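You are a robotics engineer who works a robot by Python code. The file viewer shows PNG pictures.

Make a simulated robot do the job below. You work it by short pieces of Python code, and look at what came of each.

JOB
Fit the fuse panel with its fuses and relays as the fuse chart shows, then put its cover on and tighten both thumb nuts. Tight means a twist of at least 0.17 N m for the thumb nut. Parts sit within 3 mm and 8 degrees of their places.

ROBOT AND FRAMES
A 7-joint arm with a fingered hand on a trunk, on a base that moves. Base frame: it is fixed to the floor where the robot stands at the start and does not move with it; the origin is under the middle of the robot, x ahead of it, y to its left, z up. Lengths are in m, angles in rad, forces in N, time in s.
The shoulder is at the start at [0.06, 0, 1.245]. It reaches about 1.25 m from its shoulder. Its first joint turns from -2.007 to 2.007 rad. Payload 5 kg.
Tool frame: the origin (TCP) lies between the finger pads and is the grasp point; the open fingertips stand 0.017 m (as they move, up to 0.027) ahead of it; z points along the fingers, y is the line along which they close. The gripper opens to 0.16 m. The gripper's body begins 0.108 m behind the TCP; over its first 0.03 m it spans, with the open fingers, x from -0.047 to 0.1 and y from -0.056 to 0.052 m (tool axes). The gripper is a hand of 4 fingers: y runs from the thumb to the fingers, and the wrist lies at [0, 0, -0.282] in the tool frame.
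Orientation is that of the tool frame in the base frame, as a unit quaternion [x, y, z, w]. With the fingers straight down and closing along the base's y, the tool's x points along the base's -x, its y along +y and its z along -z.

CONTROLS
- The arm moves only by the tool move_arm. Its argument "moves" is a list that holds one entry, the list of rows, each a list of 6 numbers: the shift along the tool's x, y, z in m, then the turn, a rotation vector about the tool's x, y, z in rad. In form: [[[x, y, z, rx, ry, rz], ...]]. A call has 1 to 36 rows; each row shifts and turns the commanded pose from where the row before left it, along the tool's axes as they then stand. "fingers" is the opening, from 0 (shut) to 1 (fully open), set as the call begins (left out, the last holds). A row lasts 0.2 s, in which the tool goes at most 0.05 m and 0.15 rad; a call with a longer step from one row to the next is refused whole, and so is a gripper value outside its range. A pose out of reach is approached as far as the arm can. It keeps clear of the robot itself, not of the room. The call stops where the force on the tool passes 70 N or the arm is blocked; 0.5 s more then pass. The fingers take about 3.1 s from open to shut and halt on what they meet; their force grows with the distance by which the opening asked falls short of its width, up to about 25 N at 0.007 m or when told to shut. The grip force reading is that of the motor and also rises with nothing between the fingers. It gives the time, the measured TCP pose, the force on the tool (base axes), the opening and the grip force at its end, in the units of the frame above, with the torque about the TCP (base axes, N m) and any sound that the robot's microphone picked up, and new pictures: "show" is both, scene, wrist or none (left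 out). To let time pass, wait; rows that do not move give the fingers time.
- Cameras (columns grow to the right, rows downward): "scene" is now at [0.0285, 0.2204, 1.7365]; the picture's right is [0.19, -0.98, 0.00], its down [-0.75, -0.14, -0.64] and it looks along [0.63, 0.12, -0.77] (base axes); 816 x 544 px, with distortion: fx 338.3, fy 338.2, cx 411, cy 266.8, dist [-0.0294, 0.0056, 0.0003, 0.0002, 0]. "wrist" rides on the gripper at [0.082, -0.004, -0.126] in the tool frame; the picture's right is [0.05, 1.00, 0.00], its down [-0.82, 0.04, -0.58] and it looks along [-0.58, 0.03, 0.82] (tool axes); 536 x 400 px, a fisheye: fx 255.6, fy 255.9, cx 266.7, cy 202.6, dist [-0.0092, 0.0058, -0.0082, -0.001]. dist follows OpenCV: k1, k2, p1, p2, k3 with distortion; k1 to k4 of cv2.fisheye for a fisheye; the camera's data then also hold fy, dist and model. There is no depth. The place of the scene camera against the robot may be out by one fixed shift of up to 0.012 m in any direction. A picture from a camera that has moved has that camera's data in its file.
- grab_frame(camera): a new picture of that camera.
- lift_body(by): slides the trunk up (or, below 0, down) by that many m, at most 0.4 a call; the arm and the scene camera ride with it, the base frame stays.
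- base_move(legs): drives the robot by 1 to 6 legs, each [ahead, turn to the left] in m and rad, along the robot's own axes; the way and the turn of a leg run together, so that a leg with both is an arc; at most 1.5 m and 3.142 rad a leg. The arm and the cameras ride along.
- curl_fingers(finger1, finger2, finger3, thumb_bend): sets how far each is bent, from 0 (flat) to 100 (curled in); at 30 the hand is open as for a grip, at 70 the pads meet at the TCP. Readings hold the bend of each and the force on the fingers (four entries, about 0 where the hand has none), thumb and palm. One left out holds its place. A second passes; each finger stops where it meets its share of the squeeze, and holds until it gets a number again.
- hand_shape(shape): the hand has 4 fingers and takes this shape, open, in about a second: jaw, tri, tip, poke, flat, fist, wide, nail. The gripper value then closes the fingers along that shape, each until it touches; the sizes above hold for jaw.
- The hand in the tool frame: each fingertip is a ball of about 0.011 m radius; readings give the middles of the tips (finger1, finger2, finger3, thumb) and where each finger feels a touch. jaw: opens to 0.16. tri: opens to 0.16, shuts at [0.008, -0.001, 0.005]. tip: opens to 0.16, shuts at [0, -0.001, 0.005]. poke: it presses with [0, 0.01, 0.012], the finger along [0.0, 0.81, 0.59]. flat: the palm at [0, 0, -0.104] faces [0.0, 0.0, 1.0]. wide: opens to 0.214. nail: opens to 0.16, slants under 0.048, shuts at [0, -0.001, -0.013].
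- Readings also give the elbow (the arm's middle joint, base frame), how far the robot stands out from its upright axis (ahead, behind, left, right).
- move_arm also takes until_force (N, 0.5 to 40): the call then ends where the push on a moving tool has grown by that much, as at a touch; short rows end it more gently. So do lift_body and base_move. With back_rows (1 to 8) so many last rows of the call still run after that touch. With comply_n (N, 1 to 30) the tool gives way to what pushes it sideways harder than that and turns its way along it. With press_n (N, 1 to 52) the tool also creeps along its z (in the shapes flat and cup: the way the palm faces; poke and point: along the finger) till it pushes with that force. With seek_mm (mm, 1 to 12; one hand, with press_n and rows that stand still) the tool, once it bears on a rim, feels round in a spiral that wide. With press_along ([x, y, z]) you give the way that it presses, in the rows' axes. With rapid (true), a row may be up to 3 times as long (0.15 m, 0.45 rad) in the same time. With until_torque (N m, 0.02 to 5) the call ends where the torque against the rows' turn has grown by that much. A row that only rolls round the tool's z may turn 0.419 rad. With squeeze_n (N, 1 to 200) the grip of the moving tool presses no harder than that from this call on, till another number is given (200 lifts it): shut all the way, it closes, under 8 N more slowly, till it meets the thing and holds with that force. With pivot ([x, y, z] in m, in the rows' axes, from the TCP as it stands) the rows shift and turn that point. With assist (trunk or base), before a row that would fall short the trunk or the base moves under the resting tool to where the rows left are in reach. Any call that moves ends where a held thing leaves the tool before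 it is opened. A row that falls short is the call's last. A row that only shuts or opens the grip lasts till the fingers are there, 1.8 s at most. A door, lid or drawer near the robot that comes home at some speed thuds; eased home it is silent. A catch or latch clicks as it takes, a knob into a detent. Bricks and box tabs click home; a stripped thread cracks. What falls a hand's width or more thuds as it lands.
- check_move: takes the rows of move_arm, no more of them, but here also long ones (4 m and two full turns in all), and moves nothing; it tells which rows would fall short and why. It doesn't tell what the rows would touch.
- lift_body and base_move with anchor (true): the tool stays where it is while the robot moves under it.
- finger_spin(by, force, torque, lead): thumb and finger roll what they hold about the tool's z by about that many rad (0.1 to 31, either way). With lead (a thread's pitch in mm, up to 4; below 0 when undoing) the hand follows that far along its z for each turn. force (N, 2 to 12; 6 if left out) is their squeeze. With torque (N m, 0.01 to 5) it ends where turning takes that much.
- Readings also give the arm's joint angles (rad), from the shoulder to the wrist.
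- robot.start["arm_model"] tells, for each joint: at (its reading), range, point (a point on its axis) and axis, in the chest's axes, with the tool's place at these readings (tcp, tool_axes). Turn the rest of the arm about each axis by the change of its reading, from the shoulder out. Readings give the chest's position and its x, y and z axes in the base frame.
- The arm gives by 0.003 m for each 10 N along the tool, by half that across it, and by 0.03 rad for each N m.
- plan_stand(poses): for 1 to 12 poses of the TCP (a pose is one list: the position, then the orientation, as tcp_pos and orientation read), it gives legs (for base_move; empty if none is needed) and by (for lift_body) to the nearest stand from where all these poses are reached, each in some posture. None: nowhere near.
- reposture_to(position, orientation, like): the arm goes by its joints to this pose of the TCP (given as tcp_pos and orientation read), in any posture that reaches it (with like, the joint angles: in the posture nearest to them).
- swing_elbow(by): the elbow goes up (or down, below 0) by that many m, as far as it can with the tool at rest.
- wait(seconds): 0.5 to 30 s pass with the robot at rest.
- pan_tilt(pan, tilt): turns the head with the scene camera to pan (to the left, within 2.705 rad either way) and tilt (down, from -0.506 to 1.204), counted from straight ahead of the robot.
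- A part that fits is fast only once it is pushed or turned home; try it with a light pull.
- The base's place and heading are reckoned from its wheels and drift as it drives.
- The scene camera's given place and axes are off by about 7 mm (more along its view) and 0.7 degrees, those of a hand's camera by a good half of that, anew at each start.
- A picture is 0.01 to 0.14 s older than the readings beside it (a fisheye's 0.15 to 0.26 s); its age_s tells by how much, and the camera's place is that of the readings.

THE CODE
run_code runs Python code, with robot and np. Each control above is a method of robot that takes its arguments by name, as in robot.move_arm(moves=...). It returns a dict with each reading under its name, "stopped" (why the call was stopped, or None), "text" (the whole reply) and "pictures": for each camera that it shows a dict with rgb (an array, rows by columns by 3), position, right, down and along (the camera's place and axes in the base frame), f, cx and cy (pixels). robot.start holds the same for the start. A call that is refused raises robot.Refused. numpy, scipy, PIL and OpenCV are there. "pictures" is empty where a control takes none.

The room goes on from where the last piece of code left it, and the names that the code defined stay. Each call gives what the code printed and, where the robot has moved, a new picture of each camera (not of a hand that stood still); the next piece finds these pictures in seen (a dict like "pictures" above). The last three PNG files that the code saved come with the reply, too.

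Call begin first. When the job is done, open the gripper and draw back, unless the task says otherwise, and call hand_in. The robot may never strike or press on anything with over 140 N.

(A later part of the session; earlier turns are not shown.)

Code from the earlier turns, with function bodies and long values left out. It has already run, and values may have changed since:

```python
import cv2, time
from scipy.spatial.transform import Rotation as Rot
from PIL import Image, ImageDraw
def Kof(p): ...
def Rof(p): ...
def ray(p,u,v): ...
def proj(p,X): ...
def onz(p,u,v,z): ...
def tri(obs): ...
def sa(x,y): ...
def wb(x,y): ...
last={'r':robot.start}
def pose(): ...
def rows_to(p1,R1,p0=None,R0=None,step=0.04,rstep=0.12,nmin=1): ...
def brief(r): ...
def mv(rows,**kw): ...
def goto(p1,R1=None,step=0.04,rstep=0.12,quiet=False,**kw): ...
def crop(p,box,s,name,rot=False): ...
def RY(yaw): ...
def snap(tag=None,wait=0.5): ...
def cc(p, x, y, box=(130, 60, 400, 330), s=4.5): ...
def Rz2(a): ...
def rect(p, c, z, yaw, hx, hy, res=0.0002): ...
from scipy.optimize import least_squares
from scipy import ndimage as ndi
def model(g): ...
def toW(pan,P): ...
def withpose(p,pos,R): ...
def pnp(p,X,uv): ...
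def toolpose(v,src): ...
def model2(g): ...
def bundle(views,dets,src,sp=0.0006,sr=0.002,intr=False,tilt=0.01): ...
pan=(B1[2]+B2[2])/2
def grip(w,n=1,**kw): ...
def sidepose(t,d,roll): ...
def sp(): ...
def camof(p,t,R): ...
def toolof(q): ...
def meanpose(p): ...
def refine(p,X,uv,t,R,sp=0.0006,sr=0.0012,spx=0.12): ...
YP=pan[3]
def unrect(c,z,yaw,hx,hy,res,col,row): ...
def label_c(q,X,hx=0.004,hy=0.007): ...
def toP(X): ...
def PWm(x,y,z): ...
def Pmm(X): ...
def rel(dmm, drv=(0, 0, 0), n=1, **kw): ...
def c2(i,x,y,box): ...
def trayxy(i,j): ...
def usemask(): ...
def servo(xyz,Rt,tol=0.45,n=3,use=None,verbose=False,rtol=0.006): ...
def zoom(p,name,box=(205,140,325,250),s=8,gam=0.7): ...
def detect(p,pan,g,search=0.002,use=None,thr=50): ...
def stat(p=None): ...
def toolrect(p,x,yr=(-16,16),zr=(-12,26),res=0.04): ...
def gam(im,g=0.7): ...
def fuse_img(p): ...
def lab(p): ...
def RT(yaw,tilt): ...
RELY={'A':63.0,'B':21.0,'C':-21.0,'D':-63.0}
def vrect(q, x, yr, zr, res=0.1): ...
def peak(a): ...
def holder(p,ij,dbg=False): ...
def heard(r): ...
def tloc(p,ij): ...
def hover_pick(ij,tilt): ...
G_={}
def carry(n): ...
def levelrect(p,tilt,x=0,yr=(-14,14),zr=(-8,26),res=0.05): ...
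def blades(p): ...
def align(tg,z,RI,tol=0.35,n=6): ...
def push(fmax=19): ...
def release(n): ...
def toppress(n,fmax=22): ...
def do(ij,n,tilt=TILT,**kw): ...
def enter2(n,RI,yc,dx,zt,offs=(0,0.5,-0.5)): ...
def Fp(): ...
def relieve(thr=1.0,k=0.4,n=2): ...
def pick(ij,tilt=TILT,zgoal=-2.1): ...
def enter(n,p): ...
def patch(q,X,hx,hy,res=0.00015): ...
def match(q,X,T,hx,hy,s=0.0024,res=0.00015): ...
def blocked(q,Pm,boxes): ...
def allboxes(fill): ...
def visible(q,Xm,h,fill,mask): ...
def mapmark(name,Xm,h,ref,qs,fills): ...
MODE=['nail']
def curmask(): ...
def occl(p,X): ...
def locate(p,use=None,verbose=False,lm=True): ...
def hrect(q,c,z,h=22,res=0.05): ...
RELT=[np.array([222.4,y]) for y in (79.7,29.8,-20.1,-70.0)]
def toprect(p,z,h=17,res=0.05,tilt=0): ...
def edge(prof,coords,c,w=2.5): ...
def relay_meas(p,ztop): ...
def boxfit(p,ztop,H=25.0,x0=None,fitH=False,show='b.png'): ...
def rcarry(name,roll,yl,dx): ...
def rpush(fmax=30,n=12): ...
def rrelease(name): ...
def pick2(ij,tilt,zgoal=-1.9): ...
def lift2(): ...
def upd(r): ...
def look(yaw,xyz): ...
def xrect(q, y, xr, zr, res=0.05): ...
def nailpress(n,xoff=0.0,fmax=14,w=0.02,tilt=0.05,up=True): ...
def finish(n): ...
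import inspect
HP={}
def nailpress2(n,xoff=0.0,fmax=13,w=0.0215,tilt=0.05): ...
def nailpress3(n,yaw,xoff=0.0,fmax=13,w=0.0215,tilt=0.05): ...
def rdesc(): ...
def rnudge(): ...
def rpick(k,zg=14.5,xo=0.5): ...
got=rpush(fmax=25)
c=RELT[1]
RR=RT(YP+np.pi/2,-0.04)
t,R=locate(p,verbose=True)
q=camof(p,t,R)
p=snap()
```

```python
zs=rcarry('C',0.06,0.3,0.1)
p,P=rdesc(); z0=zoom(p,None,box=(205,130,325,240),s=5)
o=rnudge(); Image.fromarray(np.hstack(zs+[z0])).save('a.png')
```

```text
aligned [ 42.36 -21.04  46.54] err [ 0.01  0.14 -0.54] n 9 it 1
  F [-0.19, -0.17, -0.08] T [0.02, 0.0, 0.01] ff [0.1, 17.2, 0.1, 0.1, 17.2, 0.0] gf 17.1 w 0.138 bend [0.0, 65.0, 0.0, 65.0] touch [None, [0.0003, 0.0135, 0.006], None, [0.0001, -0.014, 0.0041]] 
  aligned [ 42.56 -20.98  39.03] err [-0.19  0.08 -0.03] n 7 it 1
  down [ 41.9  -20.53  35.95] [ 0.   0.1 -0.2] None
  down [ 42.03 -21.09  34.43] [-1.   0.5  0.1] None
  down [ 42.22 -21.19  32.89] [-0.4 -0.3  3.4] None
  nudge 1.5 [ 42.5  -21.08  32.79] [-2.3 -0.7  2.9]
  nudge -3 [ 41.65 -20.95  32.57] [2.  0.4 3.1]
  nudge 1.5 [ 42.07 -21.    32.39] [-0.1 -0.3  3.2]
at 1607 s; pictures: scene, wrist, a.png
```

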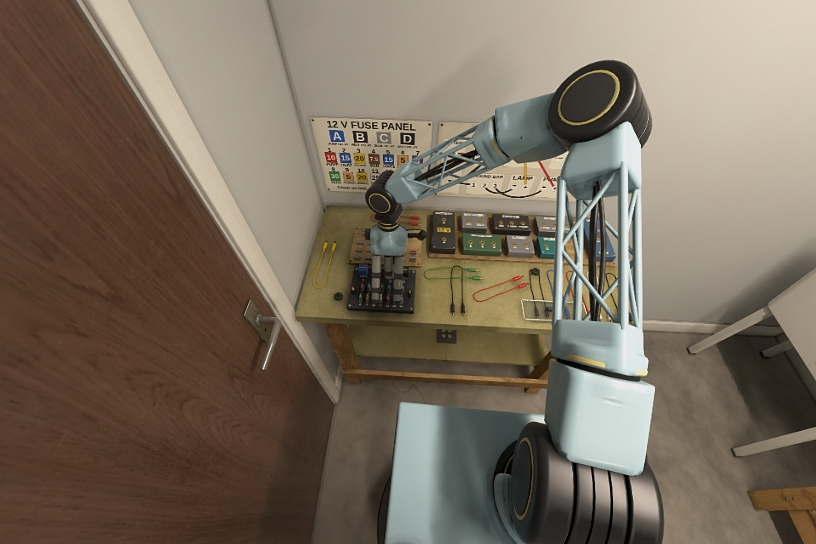

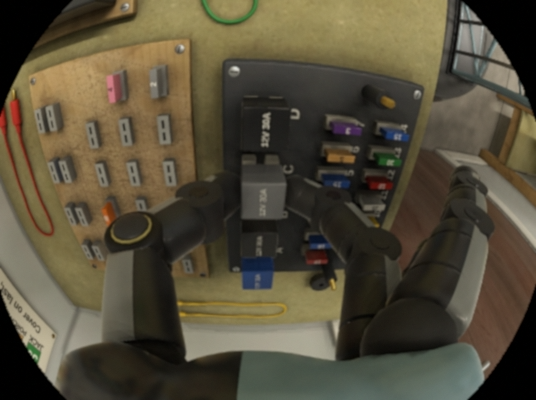

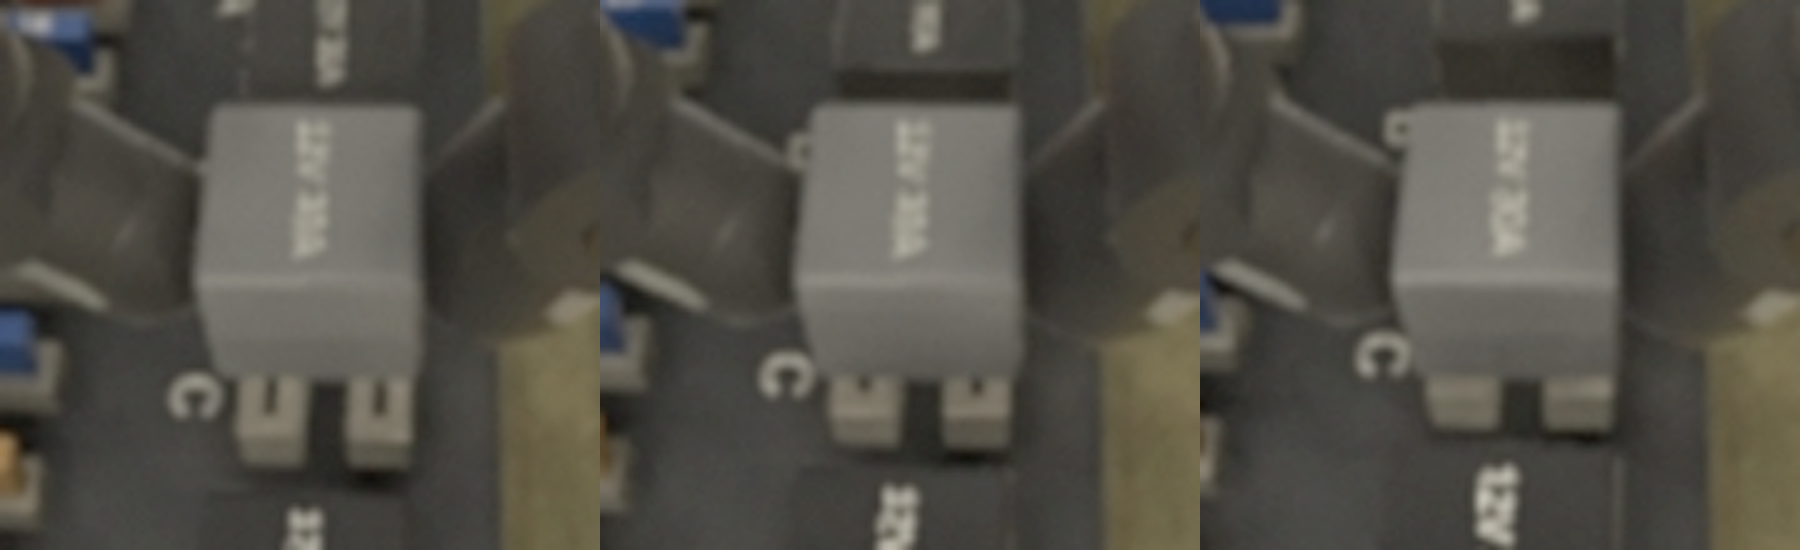

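```python
got=rpush(fmax=25); print(got)
if got: rrelease('C')
```

```text
push [ 42.3 -21.   30.9] [-1.3 -0.2  5.6] 19.4 18.3 [[-0.0007, 0.0128, 0.0059], [0.0005, -0.0129, 0.004]] []
  push [ 42.1 -20.8  30.2] [ 0.3 -0.3  7.4] 19.3 19.8 [[-0.0001, 0.0133, 0.0056], [0.0001, -0.0129, 0.0039]] []
  push [ 42.  -20.9  29.1] [ 0.6 -0.1 11.4] 20.3 21.0 [[-0.0001, 0.0131, 0.0058], [-0.0004, -0.0131, 0.004]] []
  push [ 42.2 -20.6  27.7] [ 0.3 -0.1 15.7] 21.1 21.6 [[0.0004, 0.0138, 0.005], [0.0, -0.0121, 0.0036]] []
  push [ 42.6 -20.6  27.3] [ 0.6 -0.8 16.2] 20.8 21.4 [[-0.0003, 0.014, 0.0049], [-0.0002, -0.0116, 0.0037]] []
   >> 1615.8 heard: snap
  push [ 42.5 -20.7  23.8] [ 2.1 -0.  14.4] 19.9 22.2 [[0.0009, 0.0127, 0.0051], [0.0001, -0.0122, 0.0046]] ['heard: snap']
True
  F [0.55, 0.36, 1.79] T [0.01, -0.04, -0.03] ff [0.0, 0.0, 0.0, 0.1, 0.0, 0.0] gf 0.1 w 0.0374 bend [2.0, 61.0, 0.0, 60.0] touch None
at 1621 s; pictures: scene, wrist, a.png
```

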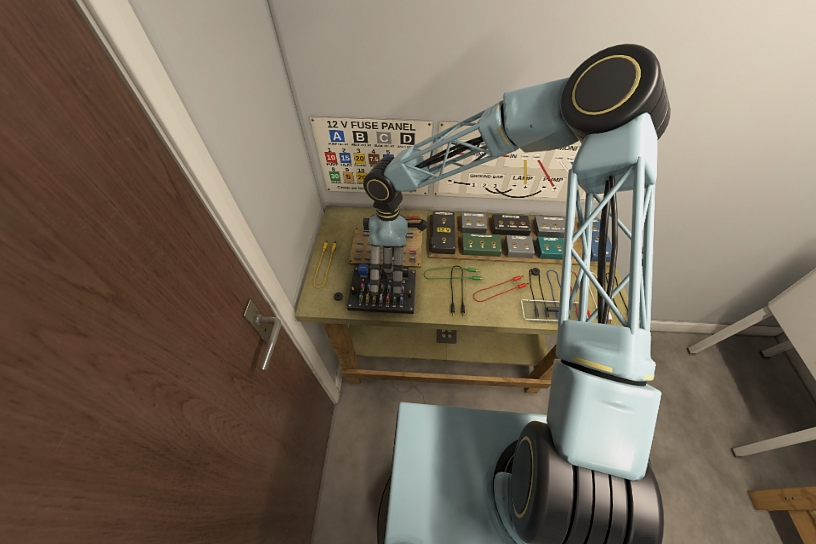

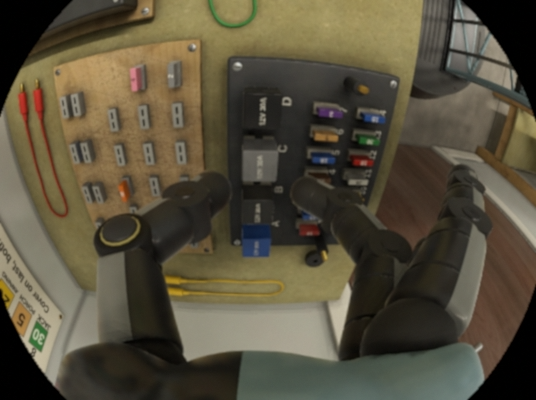

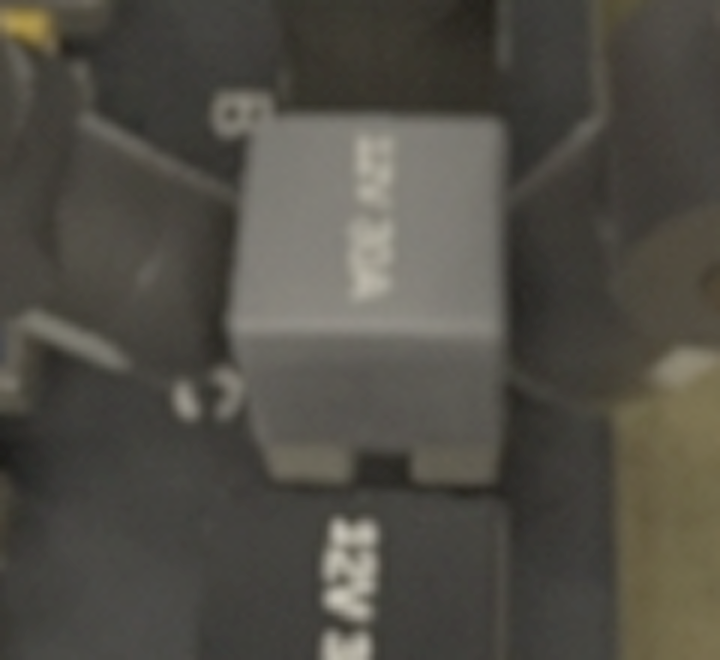

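```python
upd(robot.hand_shape(shape='nail')); MODE[0]='nail'; grip(0.0215,n=14,squeeze_n=200)
def relpress(name,fmax=21,w=0.0215,tilt=0.03):
    RI=RT(YP+np.pi/2,tilt); tg=np.array([42.07+w*500+9.5,RELY[name]])
    r=goto(PWm(*tg,44),RI,step=0.015,quiet=True); align(tg,37,RI,tol=0.8,n=2)
    r=rel((0,0,-11),n=14,until_force=3); p=snap(); P=Pmm(locate(p)[0]); tc=[tc for tc in (last['r'].get('touch') or []) if tc]; print('  touch',P.round(2),Fp().round(1),tc)
    for k in range(8):
        if any(abs(t[1])>0.03 for t in tc) or (P[2]>33 and Fp()[2]>1.5): print('wrong touch'); break
        r=rel((0,0,-2.2),n=3); p=snap(); P=Pmm(locate(p)[0]); r=last['r']; tc=[tc for tc in (r.get('touch') or []) if tc]
        print('  press',P.round(2),Fp().round(1),tc)
        if r['mean force'][2]>fmax or P[2]<25: break
    rel((0,0,10),n=4); rel((0,0,10),n=2)
    return P
for nme in 'DC':
    print(nme); HP[nme]=relpress(nme,fmax=19)
```

```text
D
  aligned [ 62.72 -63.27  36.81] err [-0.4   0.27  0.19] n 2 it 1
  touch [ 63.31 -64.01  30.61] [ 0.2 -0.3  2.5] [[0.0, 0.0195, -0.0016]]
  press [ 62.43 -63.06  28.72] [ 0.  -0.8  6.8] [[0.0002, 0.0195, -0.0026]]
  press [ 62.79 -63.1   28.68] [ 0.5  0.6 10.5] [[0.0003, 0.0203, -0.0022]]
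  press [ 62.92 -63.47  28.87] [ 0.2  1.  16.2] [[0.0001, 0.0208, -0.0016]]
  press [ 62.8  -63.74  28.7 ] [ 0.5 -1.6 21. ] [[0.0003, 0.02, -0.0015]]
C
  aligned [ 61.75 -21.36  36.12] err [0.57 0.36 0.88] n 4 it 1
  touch [ 62.31 -21.47  30.11] [-0.6 -0.1  0.5] [[-0.001, 0.0217, -0.0011]]
  press [ 62.3  -21.37  29.51] [-0.4 -0.8  4.1] [[0.0001, 0.0209, -0.0019]]
  press [ 61.99 -21.3   28.6 ] [-0.6 -0.9 10.3] [[0.0002, 0.0203, -0.0031]]
  press [ 62.35 -21.41  29.32] [-1.  -2.1 15.1] [[0.0006, 0.0199, -0.0018]]
  press [ 62.35 -21.44  29.09] [-0.7 -2.1 19.3] [[0.0003, 0.0198, -0.0023]]
at 1656 s; pictures: scene, wrist
```

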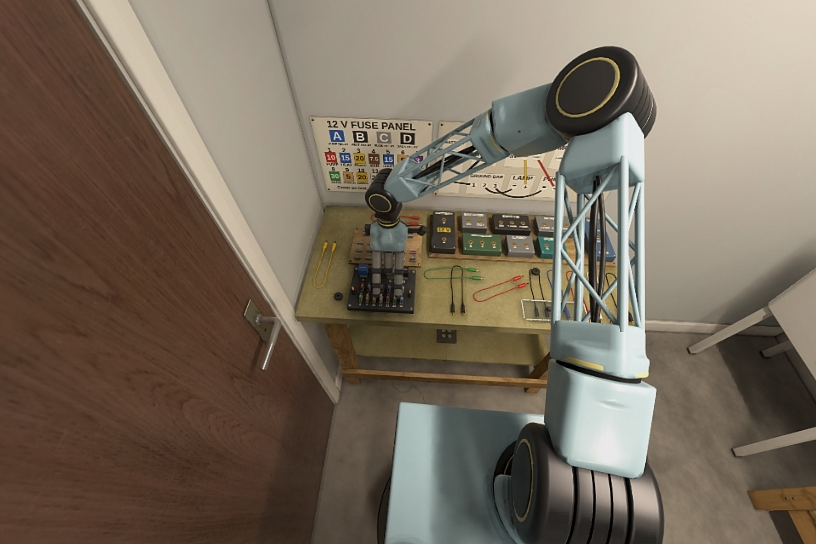

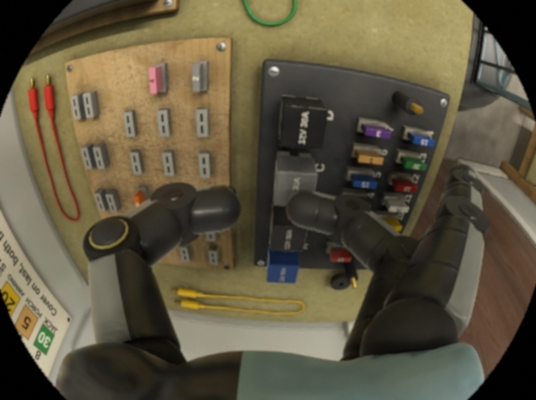

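```python
for nme in 'BA':
    print(nme); HP[nme]=relpress(nme,fmax=19)
rel((0,0,40),n=2)
upd(robot.hand_shape(shape='wide')); MODE[0]='open'
q=look(YP,(75,0,100))
im=gam(rect(q,PWm(-10,0,0),pan[2]+0.0128,YP,0.085,0.115,0.0002),0.75); Image.fromarray(im).save('a.png')
goto(PWm(200,0,130),RY(YP)*Rot.from_rotvec([0,-0.5,0]),quiet=True); p=snap()
Image.fromarray(p['rgb']).resize((1340,1000),Image.BICUBIC).save('b.png')
```

```text
B
  aligned [62.67 21.25 36.61] err [-0.35 -0.25  0.39] n 6 it 1
  touch [61.9  21.28 30.88] [-0.1 -0.5  3.2] [[0.0003, 0.0199, -0.0024]]
  press [62.36 21.31 30.45] [ 0.3 -0.7  4.9] [[0.0, 0.0211, -0.0018]]
  press [61.88 21.59 30.04] [-0.3 -0.9  9.9] [[0.0009, 0.0199, -0.0028]]
  press [62.41 21.4  29.83] [-0.9  0.2 12.6] [[-0.0001, 0.0209, -0.0019]]
  press [62.33 21.27 29.19] [-2.2 -0.7 17.9] [[0.0002, 0.0207, -0.0023]]
  press [62.04 21.33 28.9 ] [-2.5 -1.3 24.1] [[-0.0002, 0.0209, -0.0017]]
A
  aligned [61.87 62.71 37.61] err [ 0.45  0.29 -0.61] n 10 it 1
  touch [62.18 62.31 29.99] [-0.5  0.2  2.6] [[0.0012, 0.0215, -0.0025]]
  press [62.72 62.07 29.76] [-0.5  0.3  5.1] [[-0.0003, 0.021, -0.0016]]
  press [61.95 62.19 29.17] [-1.3 -1.2 10.6] [[0.0002, 0.0217, -0.002]]
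  press [62.42 62.24 29.13] [-2.1 -1.7 15.2] [[0.0005, 0.02, -0.0024]]
  press [62.13 62.21 29.06] [-2.2 -2.7 20. ] [[-0.0004, 0.0205, -0.0016]]
slots 0 marks 16 corr [-0.4  0.1  0.5 -0.3  0.8 -0.2] px 0.072 tcp(panel) [ 74.13  -0.08 101.16]
at 1692 s; pictures: scene, wrist, a.png, b.png
```

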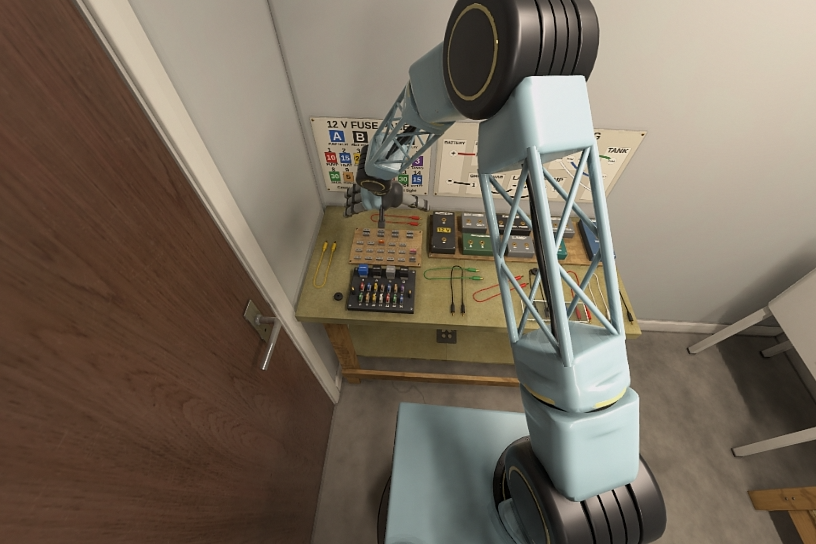

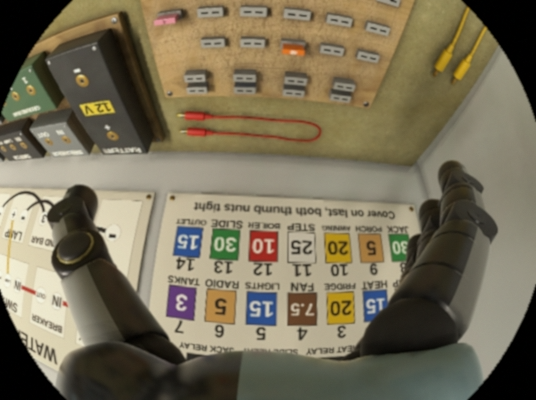

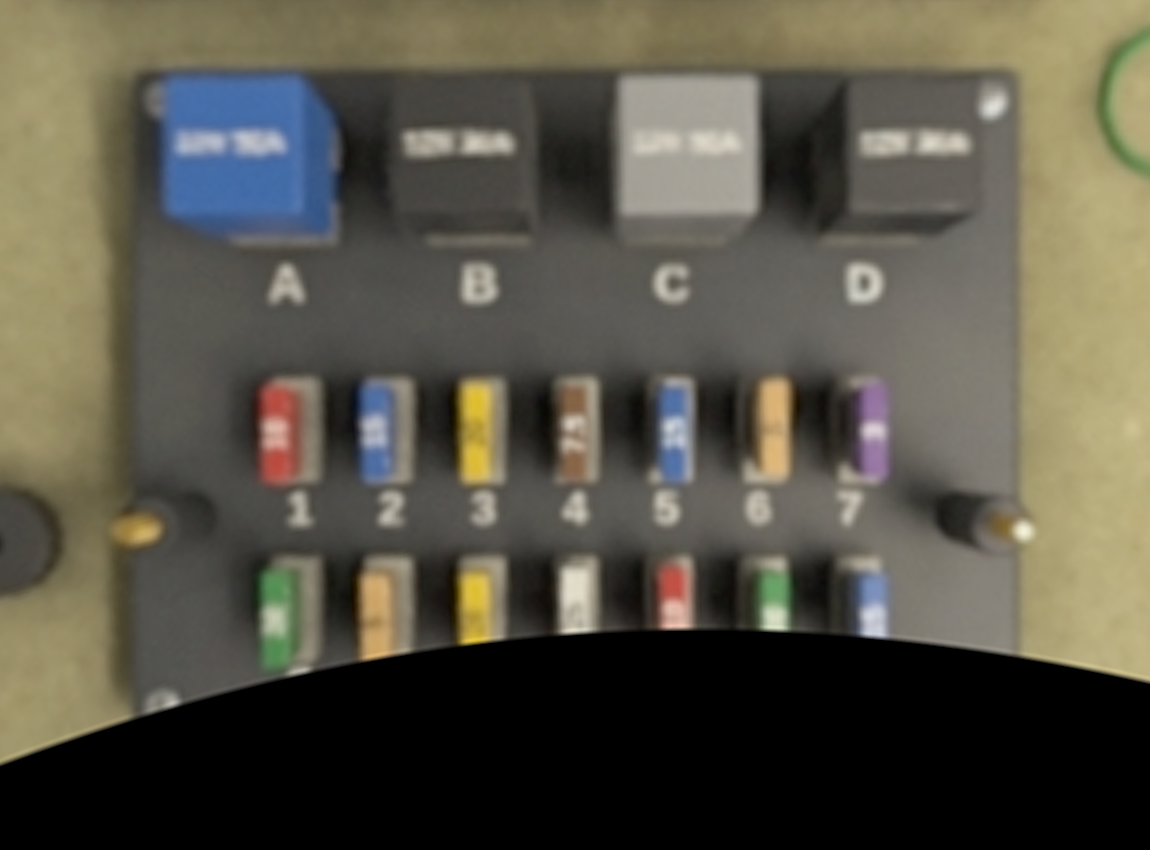

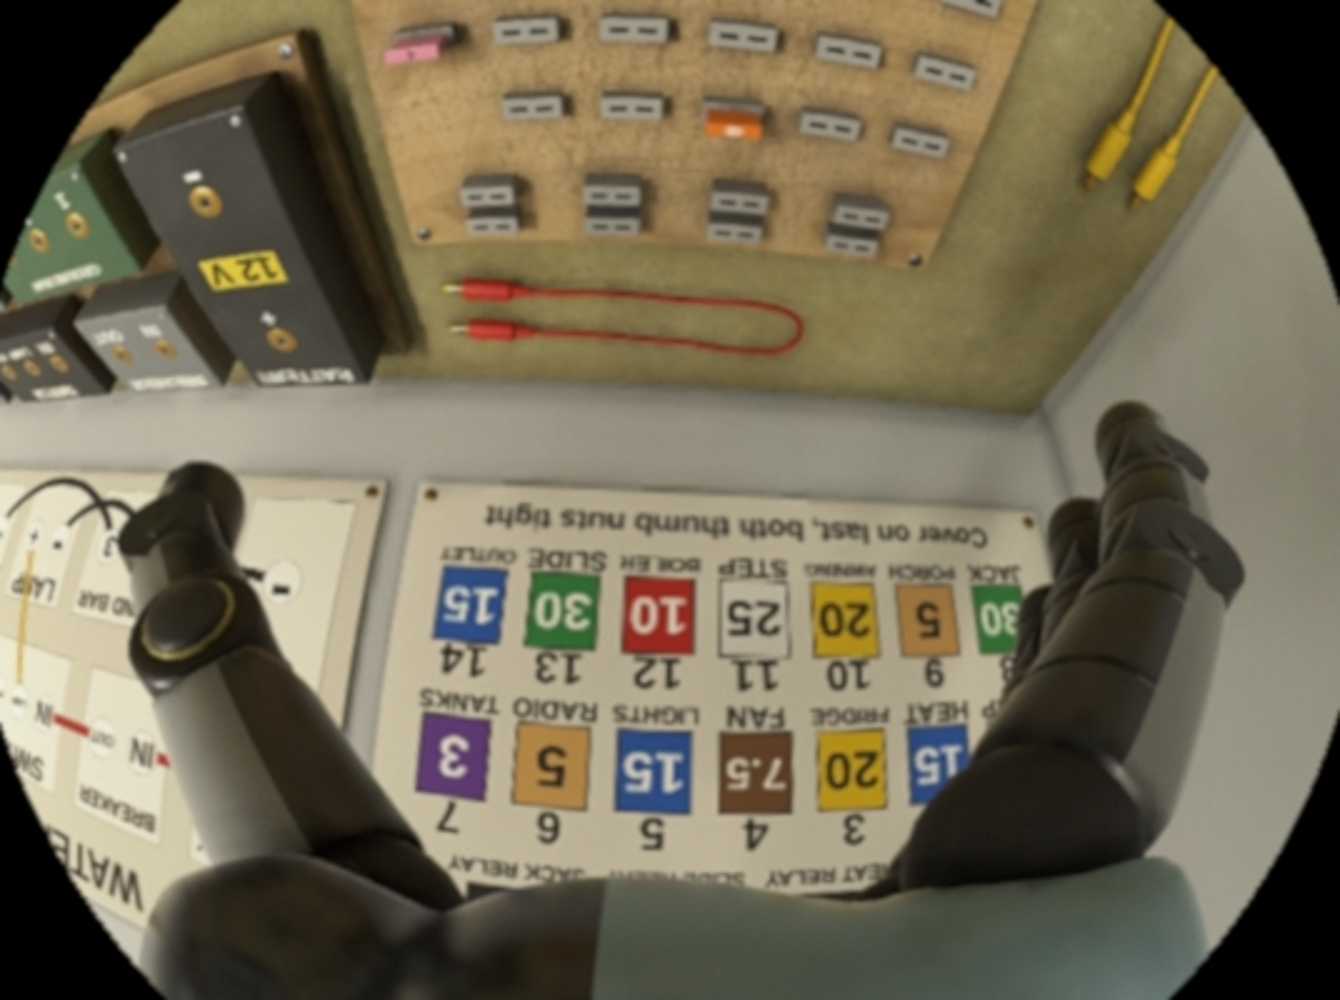

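```python
print(Pmm(np.array([0.70,-0.08,0.86])))
goto(PWm(60,-100,140),RY(YP),quiet=True)
cx,cy,_=Pmm(np.array([0.70,-0.08,0.86]))
V=[]
r=goto(PWm(cx+50,cy,110),RY(YP)); print(r['joint angles'])
p=snap(); t,R=meanpose(p); q=camof(p,t,R); V.append(q)
Image.fromarray(gam(rect(q,PWm(cx+40,cy,0),pan[2]-0.015,YP,0.12,0.15,0.00025),0.8)).save('a.png')
```

```text
[ -73.1665 -584.2113  -15.2555]
t 1696.7 pos [0.7506, -0.0677, 0.9856] q [-0.121, 0.993, 0.003, -0.001] F [0.0, -0.7, 0.2] T [-0.02, -0.02, 0.0] w 0.2134 ff [0.0, 0.0, 0.1, 0.0, 0.0, 0.1] stop None
[0.967, 0.668, 0.63, 2.046, -0.653, 0.639, -1.508]
at 1697 s; pictures: scene, wrist, a.png
```

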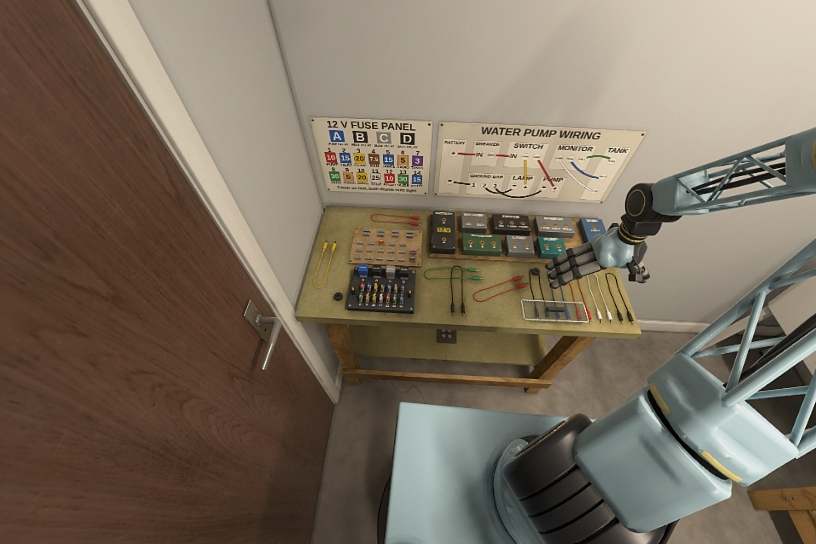

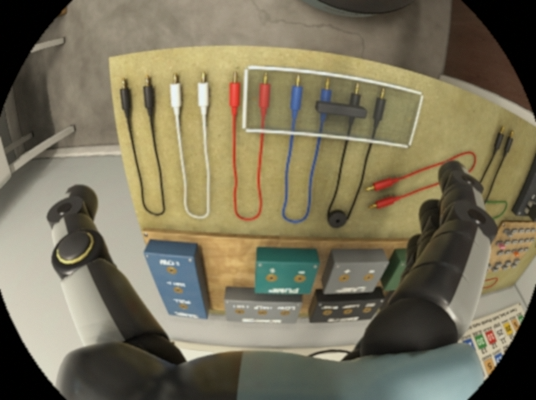

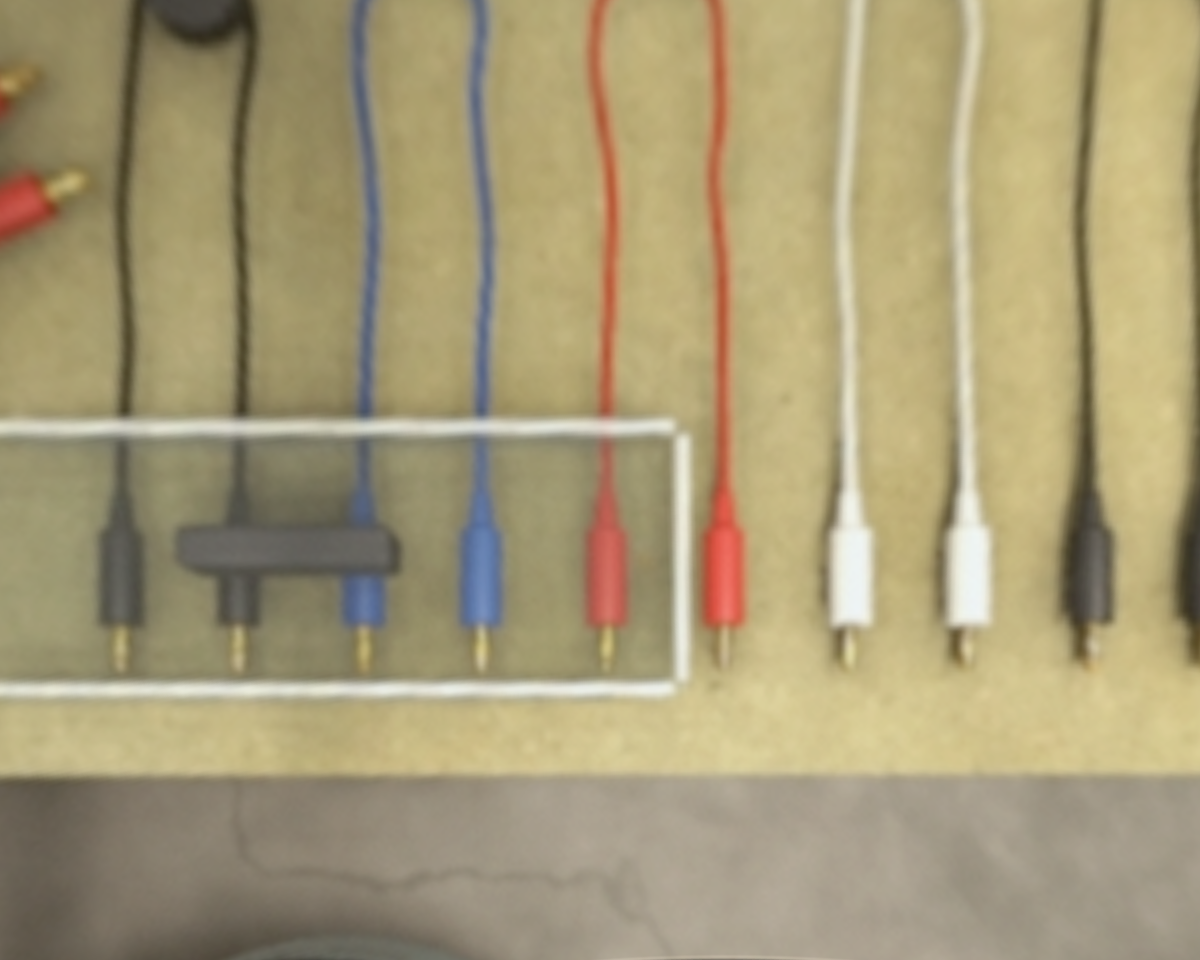

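```python
def view(xyz,R=None):
    r=goto(PWm(*xyz),RY(YP) if R is None else R,quiet=True); p=snap(); t,R_=meanpose(p); return camof(p,t,R_)
CV=[]
for xyz in [(-10,-511,40),(-10,-440,35),(-10,-580,35),(-70,-511,45)]:
    CV.append(view(xyz))
ims=[gam(rect(q,PWm(-52,-511,0),pan[2]-0.012,YP,0.045,0.11,0.00015),0.8) for q in CV]
Image.fromarray(np.vstack(ims[:2])).save('a.png'); Image.fromarray(np.vstack(ims[2:])).save('b.png')
```

```text
at 1703 s; pictures: scene, wrist, a.png, b.png
```

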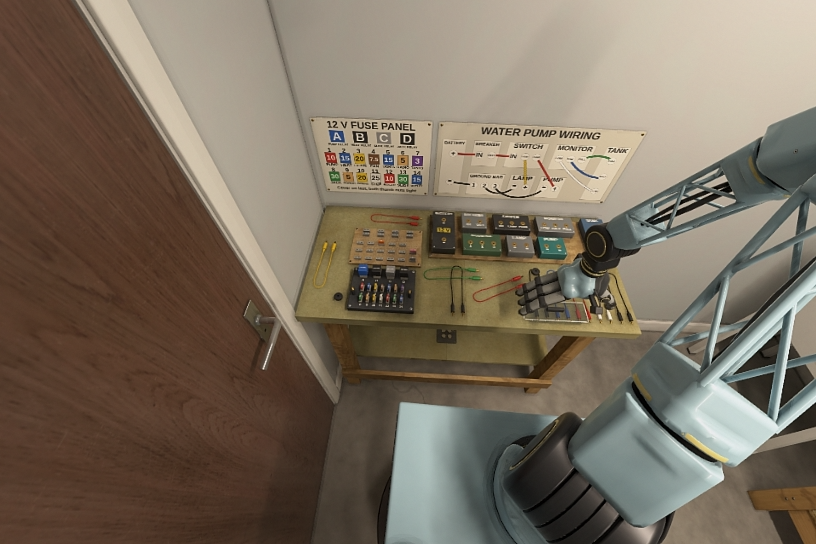

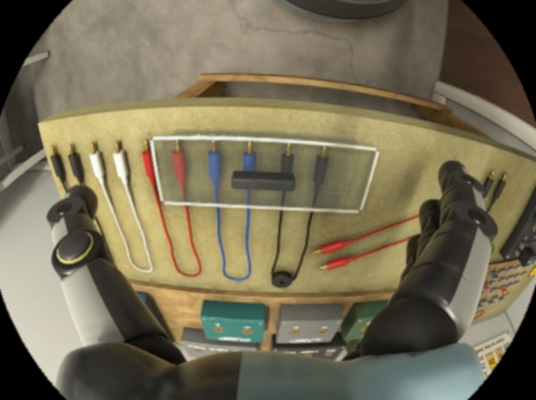

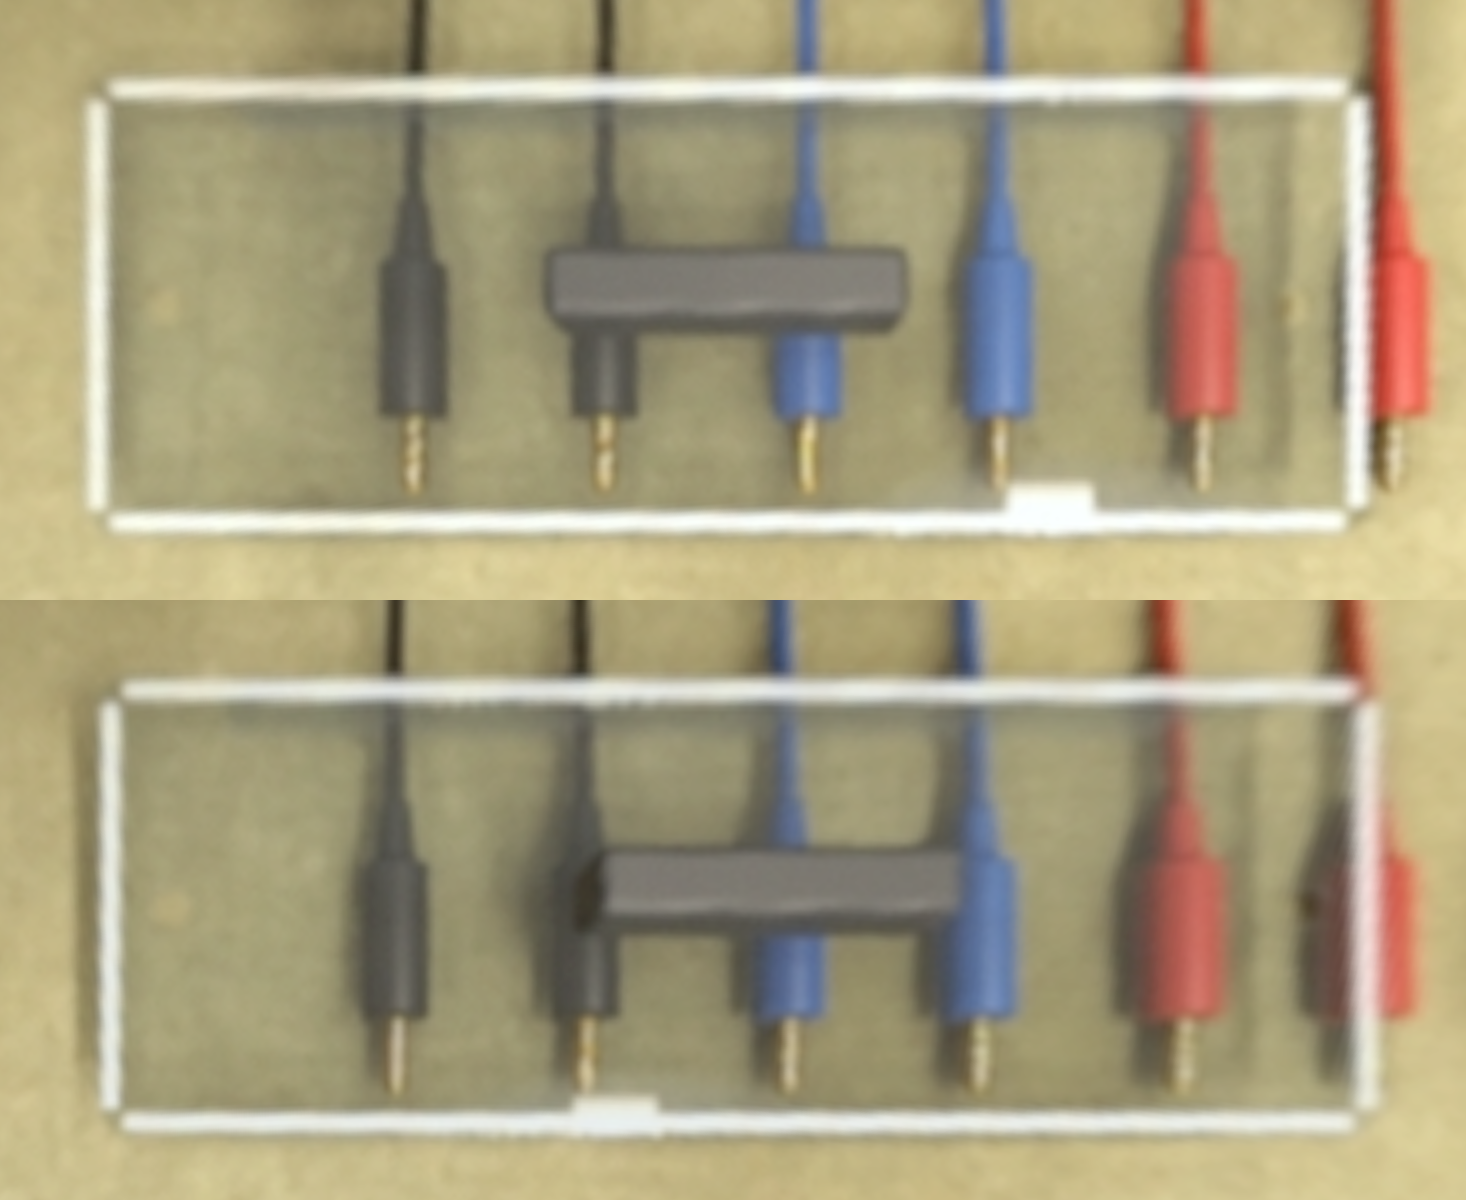

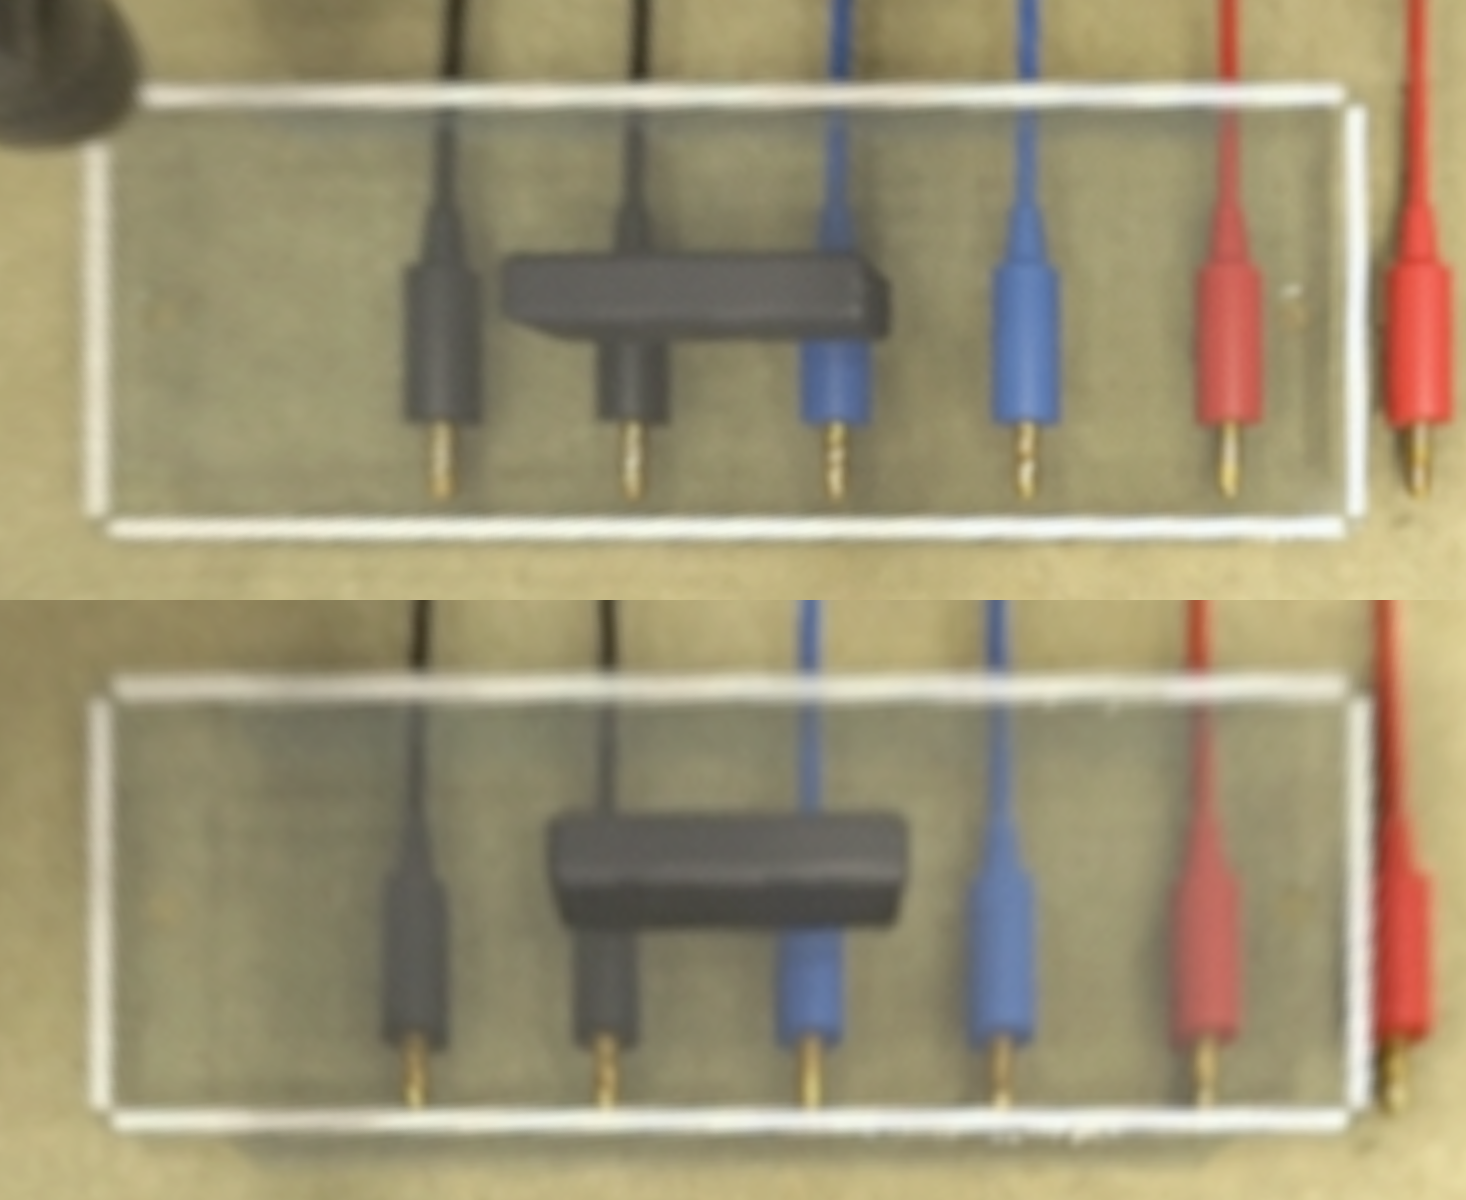

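```python
def ridge(p,q,X,D,rad,mode='bright'):
    # X,D: points/dirs in q's frame (m). returns obs px, normals, strength
    img=p['rgb'].astype(np.float32); g=img.min(2) if mode=='bright' else img.mean(2)
    uv=proj(q,X);tg=proj(q,X+D*0.0005)-uv;tg/=np.linalg.norm(tg,axis=1)[:,None];nr=np.c_[-tg[:,1],tg[:,0]]
    ss=np.arange(-9,9.01,0.1);obs=[];st=[]
    for u,t_,n_ in zip(uv,tg,nr):
        S_=(u[None,None]+ss[:,None,None]*n_+np.linspace(-1.5,1.5,7)[None,:,None]*t_).astype(np.float32)
        pr=cv2.remap(g,S_[...,0],S_[...,1],cv2.INTER_CUBIC).mean(1)
        if mode=='bright':
            d=ndi.gaussian_filter1d(pr,5,order=1)*10; c=-ndi.gaussian_filter1d(pr,16,order=2)
            m=np.where(np.abs(ss)<=rad)[0];k=m[c[m].argmax()]
            lo=max(0,k-35);hi=min(len(ss),k+35)
            e1=lo+peak(d[lo:k+1]);e2=k+peak(-d[k:hi]); s_=min(d[lo:k+1].max(),(-d[k:hi]).max())
            obs.append(u+n_*(ss[0]+0.05*(e1+e2)));st.append(min(1,max(0,(s_-8)/15))*(m[0]<k<m[-1]))
        else:
            d=np.abs(ndi.gaussian_filter1d(pr,5,order=1))*10;m=np.where(np.abs(ss)<=rad)[0];k=peak(d[m])
            obs.append(u+n_*(ss[m[0]]+0.1*k));st.append(min(1,d[m].max()/15)*(0<k<len(m)-1))
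    return np.array(obs),nr,np.array(st)
def rimpts(a,b):
    P=[];D=[]
    for s in(-1,1):
        for y in np.linspace(-0.93,0.93,24): P.append((s*a,y*b,0));D.append((0,1,0))
        for x_ in np.linspace(-0.8,0.8,10): P.append((x_*a,s*b,0));D.append((1,0,0))
    return np.array(P,float),np.array(D,float)
def covW(x,P): return toW(pan,(Rot.from_rotvec(x[3:6]).apply(P)+x[:3])/1000)
x=np.array([-52.5,-510.5,-11,0,0,0,32.3,94.3]+[0]*9,float)
def shifted(q,d):
    q2=dict(q); q2['position']=np.array(q['position'])+d/1000; return q2
for rad in (4,2):
    P,D=rimpts(*x[6:8]); O=[]
    for i,q in enumerate(CV):
        X=covW(x,P); O.append(ridge(q,q,X,(covW(x,P+D)-X)*1000,rad))
    def f(x):
        P,_=rimpts(*x[6:8]);X=covW(x,P);out=[]
        ds=np.vstack([x[8:].reshape(3,3),-x[8:].reshape(3,3).sum(0)])
        for q,(o,n,s),d in zip(CV,O,ds): out.append(((proj(shifted(q,d),X)-o)*n).sum(1)*s/0.15)
        return np.r_[np.concatenate(out),ds.ravel()/0.6]
    s=least_squares(f,x,loss='soft_l1');x=s.x
print(x.round(3),np.sqrt(np.mean(s.fun**2)),np.sqrt(np.diag(np.linalg.inv(s.jac.T@s.jac)))[:8].round(3)); COV=x.copy()
ds=np.vstack([x[8:].reshape(3,3),-x[8:].reshape(3,3).sum(0)]); CV2=[shifted(q,d) for q,d in zip(CV,ds)]
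# handle top corners from the rectified pictures (z=-12)
def unr(q,px,py): 
    Xp=PWm(-52+45-px_s*py,-511+110-px_s*px,-12); return proj(q,Xp[None])[0]
px_s=0.15
for nm,pts in dict(farL=[(548,250),(603,850-600),(503,255),(550,815-600)],farR=[(906,248),(960,848-600),(863,255),(908,814-600)],nearL=[(548,315),(603,915-600),(503,320),(550,884-600)]).items():
    A_=np.zeros((3,3));b_=np.zeros(3)
    for q,q2,(a,b) in zip(CV,CV2,pts):
        o=np.array(q2['position']);d=PWm(-52+45-px_s*b,-511+110-px_s*a,-12)-np.array(q['position']);d/=np.linalg.norm(d);M=np.eye(3)-np.outer(d,d);A_+=M;b_+=M@o
    print(nm,Pmm(np.linalg.solve(A_,b_)).round(1))
```

```text
[ -53.724 -510.732   -9.879    0.001   -0.       0.001   32.053   93.275   -0.246   -0.537   -0.226   -0.384    0.282    0.402    0.482    0.347
   -0.052] 0.5652988618454146 [0.361 0.034 1.106 0.001 0.002 0.    0.202 0.585]
farL [ -49.7 -486.4    4.7]
farR [ -49.4 -535.1    4.4]
nearL [ -58.5 -486.3    4.3]
at 1703 s; pictures: none, as the robot has not moved
```

```python
u=onz(CV[3],np.array([283,279.]),pan[2]-0.012); print(Pmm(np.ravel(u)))
N2=Pmm(np.ravel(u))[:2]
NV=[view((N2[0]+dx,N2[1]+dy,z)) for dx,dy,z in [(-30,0,45),(-60,0,25)]]
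NV.append(view((N2[0]-20,N2[1],50),RY(YP-0.7)))
ims=[hrect(q,N2,-12,h=25,res=0.1) for q in NV]
Image.fromarray(np.hstack(ims)).save('a.png')
```

```text
Traceback (most recent call last):
  File "code112", line 2, in <module>
    u=onz(CV[3],np.array([283,279.]),pan[2]-0.012); print(Pmm(np.ravel(u)))
TypeError: onz() missing 1 required positional argument: 'z'
at 1703 s; pictures: none, as the robot has not moved
```

```python
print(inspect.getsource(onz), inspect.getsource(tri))
u=onz(CV[3],283.,279.,pan[2]-0.012); print(Pmm(np.ravel(u)))
N2=Pmm(np.ravel(u))[:2]
NV=[view((N2[0]+dx,N2[1]+dy,z)) for dx,dy,z in [(-60,0,35),(0,0,50),(0,50,50)]]
ims=[hrect(q,N2,-12,h=25,res=0.1) for q in NV]
Image.fromarray(np.hstack(ims)).save('a.png')
```

```text
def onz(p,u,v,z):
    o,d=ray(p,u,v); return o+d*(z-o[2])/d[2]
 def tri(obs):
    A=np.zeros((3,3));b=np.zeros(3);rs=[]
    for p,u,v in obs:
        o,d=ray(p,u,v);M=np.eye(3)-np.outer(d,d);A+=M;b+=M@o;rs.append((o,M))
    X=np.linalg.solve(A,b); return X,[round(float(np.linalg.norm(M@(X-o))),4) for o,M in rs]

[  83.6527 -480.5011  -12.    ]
at 1707 s; pictures: scene, wrist, a.png
```

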